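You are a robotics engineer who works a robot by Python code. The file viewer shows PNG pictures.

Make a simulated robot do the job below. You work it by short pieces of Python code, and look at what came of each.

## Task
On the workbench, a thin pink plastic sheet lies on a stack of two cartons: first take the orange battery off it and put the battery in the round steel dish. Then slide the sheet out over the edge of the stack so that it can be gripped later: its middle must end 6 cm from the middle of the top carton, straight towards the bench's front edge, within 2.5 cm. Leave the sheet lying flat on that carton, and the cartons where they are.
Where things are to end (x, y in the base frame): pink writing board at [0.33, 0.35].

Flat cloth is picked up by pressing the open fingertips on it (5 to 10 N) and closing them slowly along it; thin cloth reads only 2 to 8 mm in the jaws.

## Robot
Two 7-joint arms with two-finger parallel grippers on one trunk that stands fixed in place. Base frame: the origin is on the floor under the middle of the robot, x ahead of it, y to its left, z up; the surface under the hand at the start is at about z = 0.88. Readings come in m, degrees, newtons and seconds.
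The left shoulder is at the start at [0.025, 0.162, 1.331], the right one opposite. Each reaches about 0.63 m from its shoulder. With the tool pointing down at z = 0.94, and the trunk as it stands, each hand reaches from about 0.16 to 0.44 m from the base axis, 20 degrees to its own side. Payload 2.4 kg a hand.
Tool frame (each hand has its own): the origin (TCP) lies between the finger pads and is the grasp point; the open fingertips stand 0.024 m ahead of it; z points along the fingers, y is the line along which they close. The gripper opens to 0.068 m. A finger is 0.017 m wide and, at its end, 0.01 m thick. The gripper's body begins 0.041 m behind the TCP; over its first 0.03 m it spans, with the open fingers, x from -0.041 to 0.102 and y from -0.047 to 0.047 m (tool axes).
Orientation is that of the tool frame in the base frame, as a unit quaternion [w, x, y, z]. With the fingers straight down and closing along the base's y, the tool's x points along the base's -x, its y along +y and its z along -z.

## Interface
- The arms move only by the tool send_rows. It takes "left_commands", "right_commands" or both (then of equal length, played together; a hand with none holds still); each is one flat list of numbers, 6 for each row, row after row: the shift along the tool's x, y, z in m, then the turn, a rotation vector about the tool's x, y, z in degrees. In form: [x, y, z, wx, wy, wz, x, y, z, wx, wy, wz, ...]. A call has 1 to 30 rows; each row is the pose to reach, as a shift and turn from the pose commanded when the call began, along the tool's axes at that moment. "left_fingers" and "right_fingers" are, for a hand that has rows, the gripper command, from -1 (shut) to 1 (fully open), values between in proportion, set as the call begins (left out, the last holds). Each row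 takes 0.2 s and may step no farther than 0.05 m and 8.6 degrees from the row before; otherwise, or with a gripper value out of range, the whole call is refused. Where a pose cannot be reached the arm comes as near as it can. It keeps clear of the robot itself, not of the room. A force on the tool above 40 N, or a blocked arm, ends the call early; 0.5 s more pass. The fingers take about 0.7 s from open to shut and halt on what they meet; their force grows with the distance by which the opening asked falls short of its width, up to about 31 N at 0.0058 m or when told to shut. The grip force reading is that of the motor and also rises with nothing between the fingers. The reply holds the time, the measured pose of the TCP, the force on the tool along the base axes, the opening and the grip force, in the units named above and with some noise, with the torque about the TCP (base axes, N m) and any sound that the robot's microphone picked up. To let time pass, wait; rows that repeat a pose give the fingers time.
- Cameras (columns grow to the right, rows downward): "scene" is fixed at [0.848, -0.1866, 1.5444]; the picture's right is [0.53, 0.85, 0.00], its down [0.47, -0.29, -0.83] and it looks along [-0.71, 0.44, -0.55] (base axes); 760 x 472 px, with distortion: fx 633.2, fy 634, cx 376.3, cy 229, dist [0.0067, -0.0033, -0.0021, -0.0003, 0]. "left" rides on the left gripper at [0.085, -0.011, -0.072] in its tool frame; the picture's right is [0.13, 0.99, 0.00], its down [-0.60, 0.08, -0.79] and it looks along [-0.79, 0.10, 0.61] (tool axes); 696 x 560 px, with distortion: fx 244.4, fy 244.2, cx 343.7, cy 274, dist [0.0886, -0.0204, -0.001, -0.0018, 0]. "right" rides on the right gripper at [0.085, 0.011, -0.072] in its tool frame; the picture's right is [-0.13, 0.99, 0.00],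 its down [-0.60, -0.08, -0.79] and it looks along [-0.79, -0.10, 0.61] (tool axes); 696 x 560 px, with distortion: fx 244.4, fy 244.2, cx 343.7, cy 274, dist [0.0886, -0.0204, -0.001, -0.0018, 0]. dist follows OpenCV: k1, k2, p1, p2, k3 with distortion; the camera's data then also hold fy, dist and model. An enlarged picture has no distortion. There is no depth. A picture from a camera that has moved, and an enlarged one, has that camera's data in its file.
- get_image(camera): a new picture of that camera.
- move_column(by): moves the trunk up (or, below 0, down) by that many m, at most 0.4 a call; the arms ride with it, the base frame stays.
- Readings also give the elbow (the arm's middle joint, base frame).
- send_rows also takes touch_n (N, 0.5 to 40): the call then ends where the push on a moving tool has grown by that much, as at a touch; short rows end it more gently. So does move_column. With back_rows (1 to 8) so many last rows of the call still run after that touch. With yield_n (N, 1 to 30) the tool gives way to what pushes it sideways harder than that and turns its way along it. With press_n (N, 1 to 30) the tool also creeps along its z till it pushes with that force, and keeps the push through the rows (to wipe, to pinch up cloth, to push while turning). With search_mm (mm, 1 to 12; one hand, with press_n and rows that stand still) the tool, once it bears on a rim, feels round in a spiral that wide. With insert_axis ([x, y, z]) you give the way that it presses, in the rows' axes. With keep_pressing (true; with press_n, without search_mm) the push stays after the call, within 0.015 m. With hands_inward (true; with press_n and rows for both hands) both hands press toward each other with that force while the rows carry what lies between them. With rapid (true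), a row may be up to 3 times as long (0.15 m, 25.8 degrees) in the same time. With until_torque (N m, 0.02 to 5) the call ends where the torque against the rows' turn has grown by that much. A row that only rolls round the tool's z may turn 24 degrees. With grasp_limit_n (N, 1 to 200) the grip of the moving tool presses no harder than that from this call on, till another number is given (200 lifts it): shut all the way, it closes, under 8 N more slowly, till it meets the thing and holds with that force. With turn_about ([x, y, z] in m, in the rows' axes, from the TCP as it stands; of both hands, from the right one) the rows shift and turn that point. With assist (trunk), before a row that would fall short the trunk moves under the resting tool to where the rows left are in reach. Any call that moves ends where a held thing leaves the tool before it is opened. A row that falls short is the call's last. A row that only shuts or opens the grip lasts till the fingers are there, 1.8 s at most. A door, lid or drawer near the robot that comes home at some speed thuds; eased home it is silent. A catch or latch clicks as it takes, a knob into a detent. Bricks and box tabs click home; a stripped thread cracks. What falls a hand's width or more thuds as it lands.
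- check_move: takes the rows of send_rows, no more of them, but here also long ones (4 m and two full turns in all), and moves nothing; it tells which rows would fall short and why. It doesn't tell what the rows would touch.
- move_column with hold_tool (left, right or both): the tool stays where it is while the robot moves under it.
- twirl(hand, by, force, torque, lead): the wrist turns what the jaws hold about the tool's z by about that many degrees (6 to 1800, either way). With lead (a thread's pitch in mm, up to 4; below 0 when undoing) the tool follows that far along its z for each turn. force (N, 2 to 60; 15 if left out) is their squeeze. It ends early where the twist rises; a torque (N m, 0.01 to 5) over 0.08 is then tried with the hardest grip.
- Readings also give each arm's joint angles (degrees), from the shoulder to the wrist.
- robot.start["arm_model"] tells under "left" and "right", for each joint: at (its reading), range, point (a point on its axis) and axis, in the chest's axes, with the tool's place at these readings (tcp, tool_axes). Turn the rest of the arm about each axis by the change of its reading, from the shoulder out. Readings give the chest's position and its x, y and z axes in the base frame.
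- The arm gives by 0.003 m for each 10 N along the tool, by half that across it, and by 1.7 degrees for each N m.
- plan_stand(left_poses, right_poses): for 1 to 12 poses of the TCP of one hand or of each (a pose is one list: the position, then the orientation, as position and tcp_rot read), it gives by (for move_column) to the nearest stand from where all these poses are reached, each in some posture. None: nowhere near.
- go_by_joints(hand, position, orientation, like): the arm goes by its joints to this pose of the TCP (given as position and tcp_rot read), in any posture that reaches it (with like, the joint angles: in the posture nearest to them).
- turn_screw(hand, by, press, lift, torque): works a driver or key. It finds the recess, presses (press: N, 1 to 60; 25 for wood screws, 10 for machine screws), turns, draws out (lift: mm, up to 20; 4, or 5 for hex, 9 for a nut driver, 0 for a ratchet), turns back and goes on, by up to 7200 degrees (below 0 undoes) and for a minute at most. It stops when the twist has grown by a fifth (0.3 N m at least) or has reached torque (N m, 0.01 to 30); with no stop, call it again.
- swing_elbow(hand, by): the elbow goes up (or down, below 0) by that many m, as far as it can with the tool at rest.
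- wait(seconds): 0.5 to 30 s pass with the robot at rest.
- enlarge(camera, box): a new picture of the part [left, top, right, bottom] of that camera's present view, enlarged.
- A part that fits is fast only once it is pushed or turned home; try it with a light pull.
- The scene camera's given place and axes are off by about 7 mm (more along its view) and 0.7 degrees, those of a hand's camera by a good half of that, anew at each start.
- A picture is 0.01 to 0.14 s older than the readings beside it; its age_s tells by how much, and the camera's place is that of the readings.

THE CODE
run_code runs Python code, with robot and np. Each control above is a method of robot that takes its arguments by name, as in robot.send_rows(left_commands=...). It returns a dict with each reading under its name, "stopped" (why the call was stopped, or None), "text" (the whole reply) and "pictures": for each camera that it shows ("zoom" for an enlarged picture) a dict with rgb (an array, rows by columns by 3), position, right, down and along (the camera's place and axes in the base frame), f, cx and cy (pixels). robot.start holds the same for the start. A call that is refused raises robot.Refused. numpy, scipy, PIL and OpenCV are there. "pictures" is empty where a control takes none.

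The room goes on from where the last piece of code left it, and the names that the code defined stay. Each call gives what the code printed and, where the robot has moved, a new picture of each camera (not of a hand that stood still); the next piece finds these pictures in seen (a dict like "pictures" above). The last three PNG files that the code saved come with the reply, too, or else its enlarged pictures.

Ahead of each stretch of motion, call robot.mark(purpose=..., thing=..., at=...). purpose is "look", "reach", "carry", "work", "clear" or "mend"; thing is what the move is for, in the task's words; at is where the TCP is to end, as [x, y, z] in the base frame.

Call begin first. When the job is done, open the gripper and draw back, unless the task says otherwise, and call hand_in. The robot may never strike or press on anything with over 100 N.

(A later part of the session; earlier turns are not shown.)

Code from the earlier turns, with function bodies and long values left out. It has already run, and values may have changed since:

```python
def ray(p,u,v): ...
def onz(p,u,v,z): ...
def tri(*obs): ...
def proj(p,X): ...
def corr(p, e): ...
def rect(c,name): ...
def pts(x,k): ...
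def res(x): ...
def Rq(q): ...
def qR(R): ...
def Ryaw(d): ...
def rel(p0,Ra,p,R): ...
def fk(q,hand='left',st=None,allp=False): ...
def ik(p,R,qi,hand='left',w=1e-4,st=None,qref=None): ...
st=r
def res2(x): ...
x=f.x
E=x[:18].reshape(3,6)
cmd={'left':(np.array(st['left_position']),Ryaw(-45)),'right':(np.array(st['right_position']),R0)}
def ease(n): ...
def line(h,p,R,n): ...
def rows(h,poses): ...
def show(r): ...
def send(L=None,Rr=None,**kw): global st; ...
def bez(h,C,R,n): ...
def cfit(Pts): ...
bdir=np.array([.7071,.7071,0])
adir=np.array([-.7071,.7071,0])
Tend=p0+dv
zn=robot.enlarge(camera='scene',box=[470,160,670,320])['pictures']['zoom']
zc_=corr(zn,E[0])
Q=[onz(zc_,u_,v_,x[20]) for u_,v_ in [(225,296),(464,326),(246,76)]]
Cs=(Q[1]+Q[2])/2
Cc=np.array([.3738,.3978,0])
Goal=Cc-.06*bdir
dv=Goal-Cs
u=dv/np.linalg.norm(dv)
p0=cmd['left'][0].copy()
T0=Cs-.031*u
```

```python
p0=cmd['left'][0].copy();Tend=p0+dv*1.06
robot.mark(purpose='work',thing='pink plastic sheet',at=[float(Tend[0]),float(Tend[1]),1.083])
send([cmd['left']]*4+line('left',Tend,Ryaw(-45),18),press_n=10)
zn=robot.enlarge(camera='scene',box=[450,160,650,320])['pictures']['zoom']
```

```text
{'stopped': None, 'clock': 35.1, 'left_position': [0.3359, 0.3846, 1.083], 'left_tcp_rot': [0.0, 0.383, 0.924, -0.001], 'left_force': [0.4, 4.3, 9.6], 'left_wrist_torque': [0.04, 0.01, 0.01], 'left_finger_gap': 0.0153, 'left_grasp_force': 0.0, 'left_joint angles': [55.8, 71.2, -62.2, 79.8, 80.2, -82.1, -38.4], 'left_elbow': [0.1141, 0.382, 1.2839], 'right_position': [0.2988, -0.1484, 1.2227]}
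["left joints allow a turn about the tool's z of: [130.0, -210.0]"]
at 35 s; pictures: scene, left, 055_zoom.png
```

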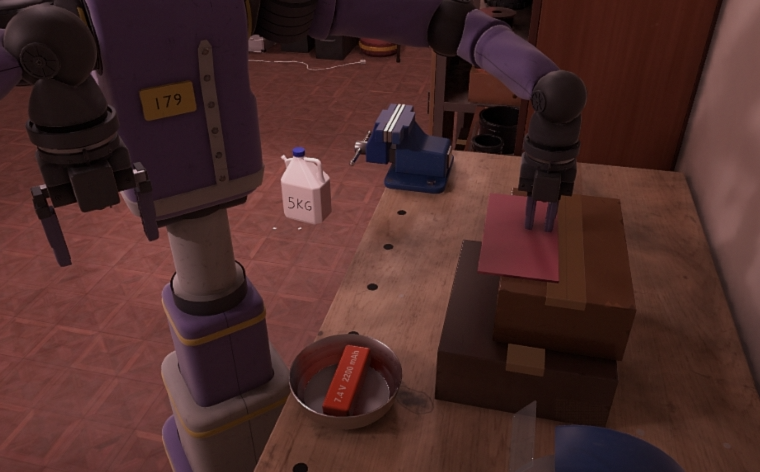

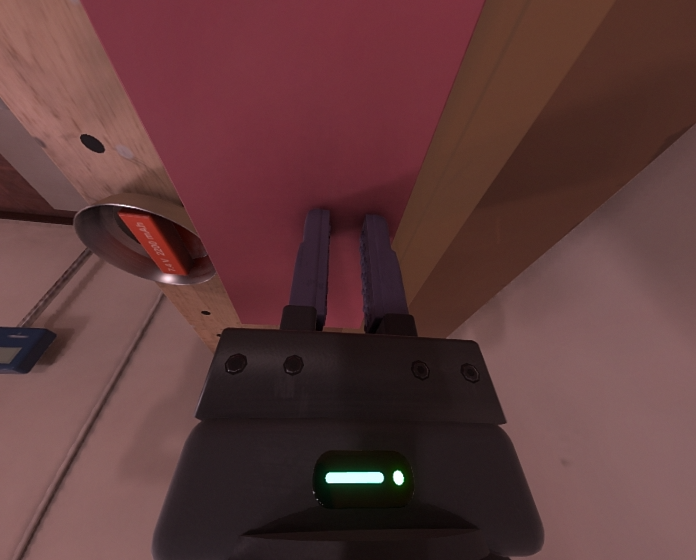

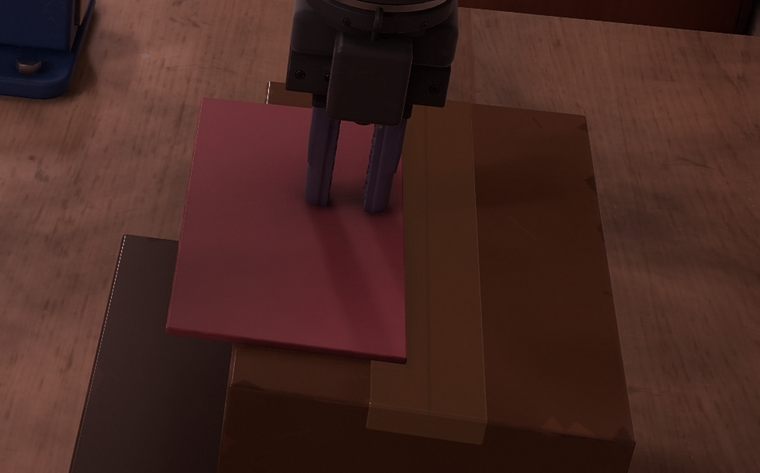

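```python
zc_=corr(zn,E[0])
Q=[onz(zc_,u_,v_,x[20]) for u_,v_ in [(166,327),(406,358),(204,98)]]
K=[onz(zc_,u_,v_,x[26]) for u_,v_ in [(635,442),(269,82)]]
Cs=(Q[1]+Q[2])/2;Ck=(K[0]+K[1])/2;d=Cs-Ck
print(Cs,Ck,'front',-d@bdir,'side',d@adir,np.degrees(np.arctan2(*(Q[2]-Q[0])[1::-1])))
if abs(-d@bdir-.06)<.007 and abs(d@adir)<.008:
    cmd['left']=(np.array(st['left_position'])+[0,-.0007,-.003],Ryaw(-45))
    p0=cmd['left'][0].copy()
    robot.mark(purpose='clear',thing='pink plastic sheet',at=[.29,.35,1.23])
    send([(p0+[0,.0007,z],Ryaw(-45)) for z in (.003,.009,.02,.035)])
    send(line('left',[.29,.35,1.23],Ryaw(-45),7),left_fingers=1)
    zn=robot.enlarge(camera='scene',box=[450,160,650,320])['pictures']['zoom']
    zm=robot.enlarge(camera='scene',box=[420,160,680,440])['pictures']['zoom']
```

```text
[0.3332 0.3547 1.0627] [0.3743 0.3976 1.0583] front 0.05935181860228203 side -0.0012386750789910449 135.4056804020503
{'stopped': None, 'clock': 36.9, 'left_position': [0.3372, 0.3834, 1.1125], 'left_tcp_rot': [-0.001, 0.383, 0.924, -0.001], 'left_force': [0.3, -0.4, 0.3], 'left_wrist_torque': [0.03, 0.01, -0.01], 'left_finger_gap': 0.0156, 'left_grasp_force': 0.0, 'left_joint angles': [59.0, 72.7, -60.2, 82.0, 81.1, -87.5, -38.1], 'left_elbow': [0.11, 0.384, 1.2944], 'right_position': [0.2988, -0.1485, 1.2227]}
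["left joints allow a turn about the tool's z of: [130.0, -210.0]"]
{'stopped': None, 'clock': 38.7, 'left_position': [0.2915, 0.3488, 1.2276], 'left_tcp_rot': [-0.001, 0.383, 0.924, -0.001], 'left_force': [0.5, -0.2, 0.7], 'left_wrist_torque': [-0.01, 0.0, 0.01], 'left_finger_gap': 0.0677, 'left_grasp_force': 0.1, 'left_joint angles': [69.4, 81.9, -50.6, 103.0, 91.1, -107.9, -24.8], 'left_elbow': [0.0809, 0.3994, 1.3266], 'right_position': [0.2989, -0.1485, 1.2226]}
["left joints allow a turn about the tool's z of: [140.0, -190.0]"]
at 39 s; pictures: scene, left, 059_zoom.png, 060_zoom.png
```

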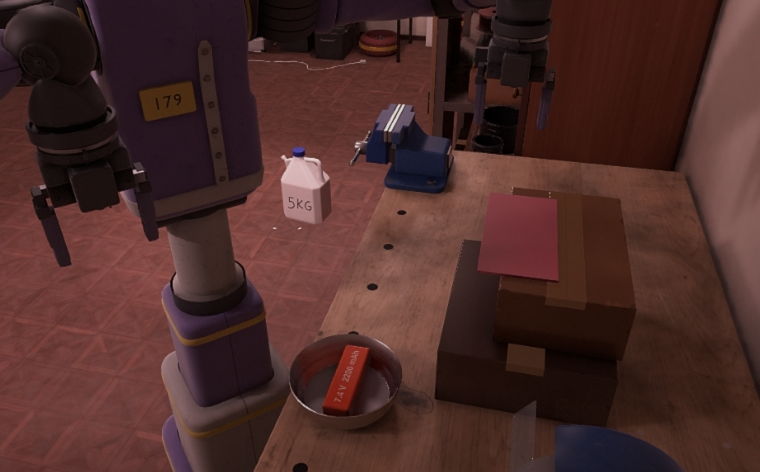

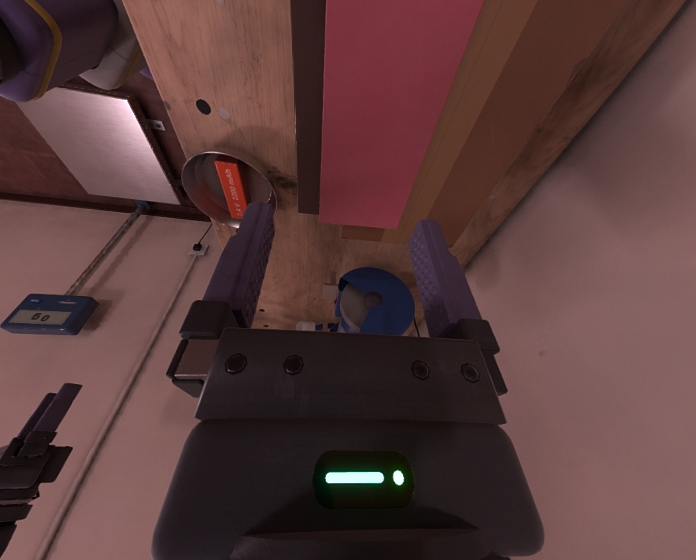

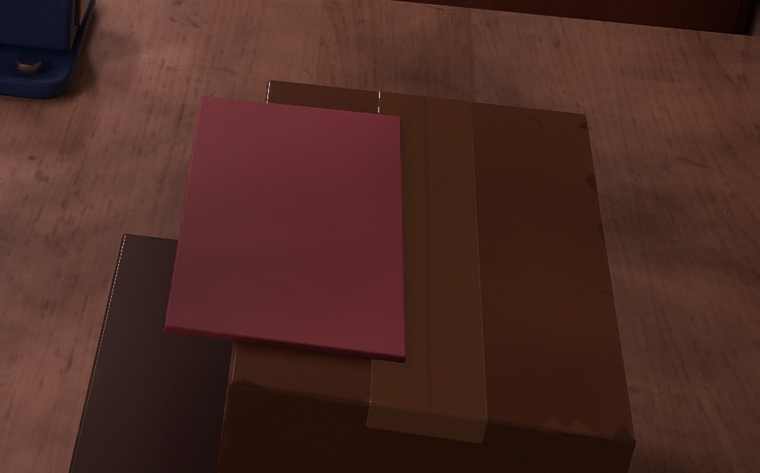

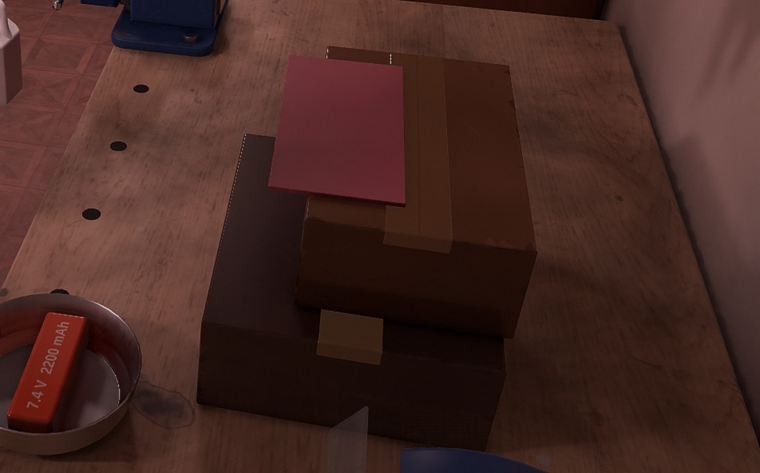

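```python
zc_=corr(zn,E[0])
Cs=np.mean([onz(zc_,u_,v_,x[20]) for u_,v_ in [(165,326),(405,356),(202,96),(400,115)]],0)
Ck=np.mean([onz(zc_,u_,v_,x[26]) for u_,v_ in [(636,441),(270,81),(229,383),(586,114)]],0)
d=Cs-Ck;print(Cs,Ck,'front',-d@bdir,'side',d@adir,'carton shift',Ck[:2]-x[24:26])
```

```text
[0.3312 0.3553 1.0627] [0.3735 0.3986 1.0583] front 0.06043033397179062 side -0.0007324697594035041 carton shift [0.0005 0.0012]
at 39 s; pictures: none, as the robot has not moved
```

Request:
hand_in()

```text
Handed in.
```

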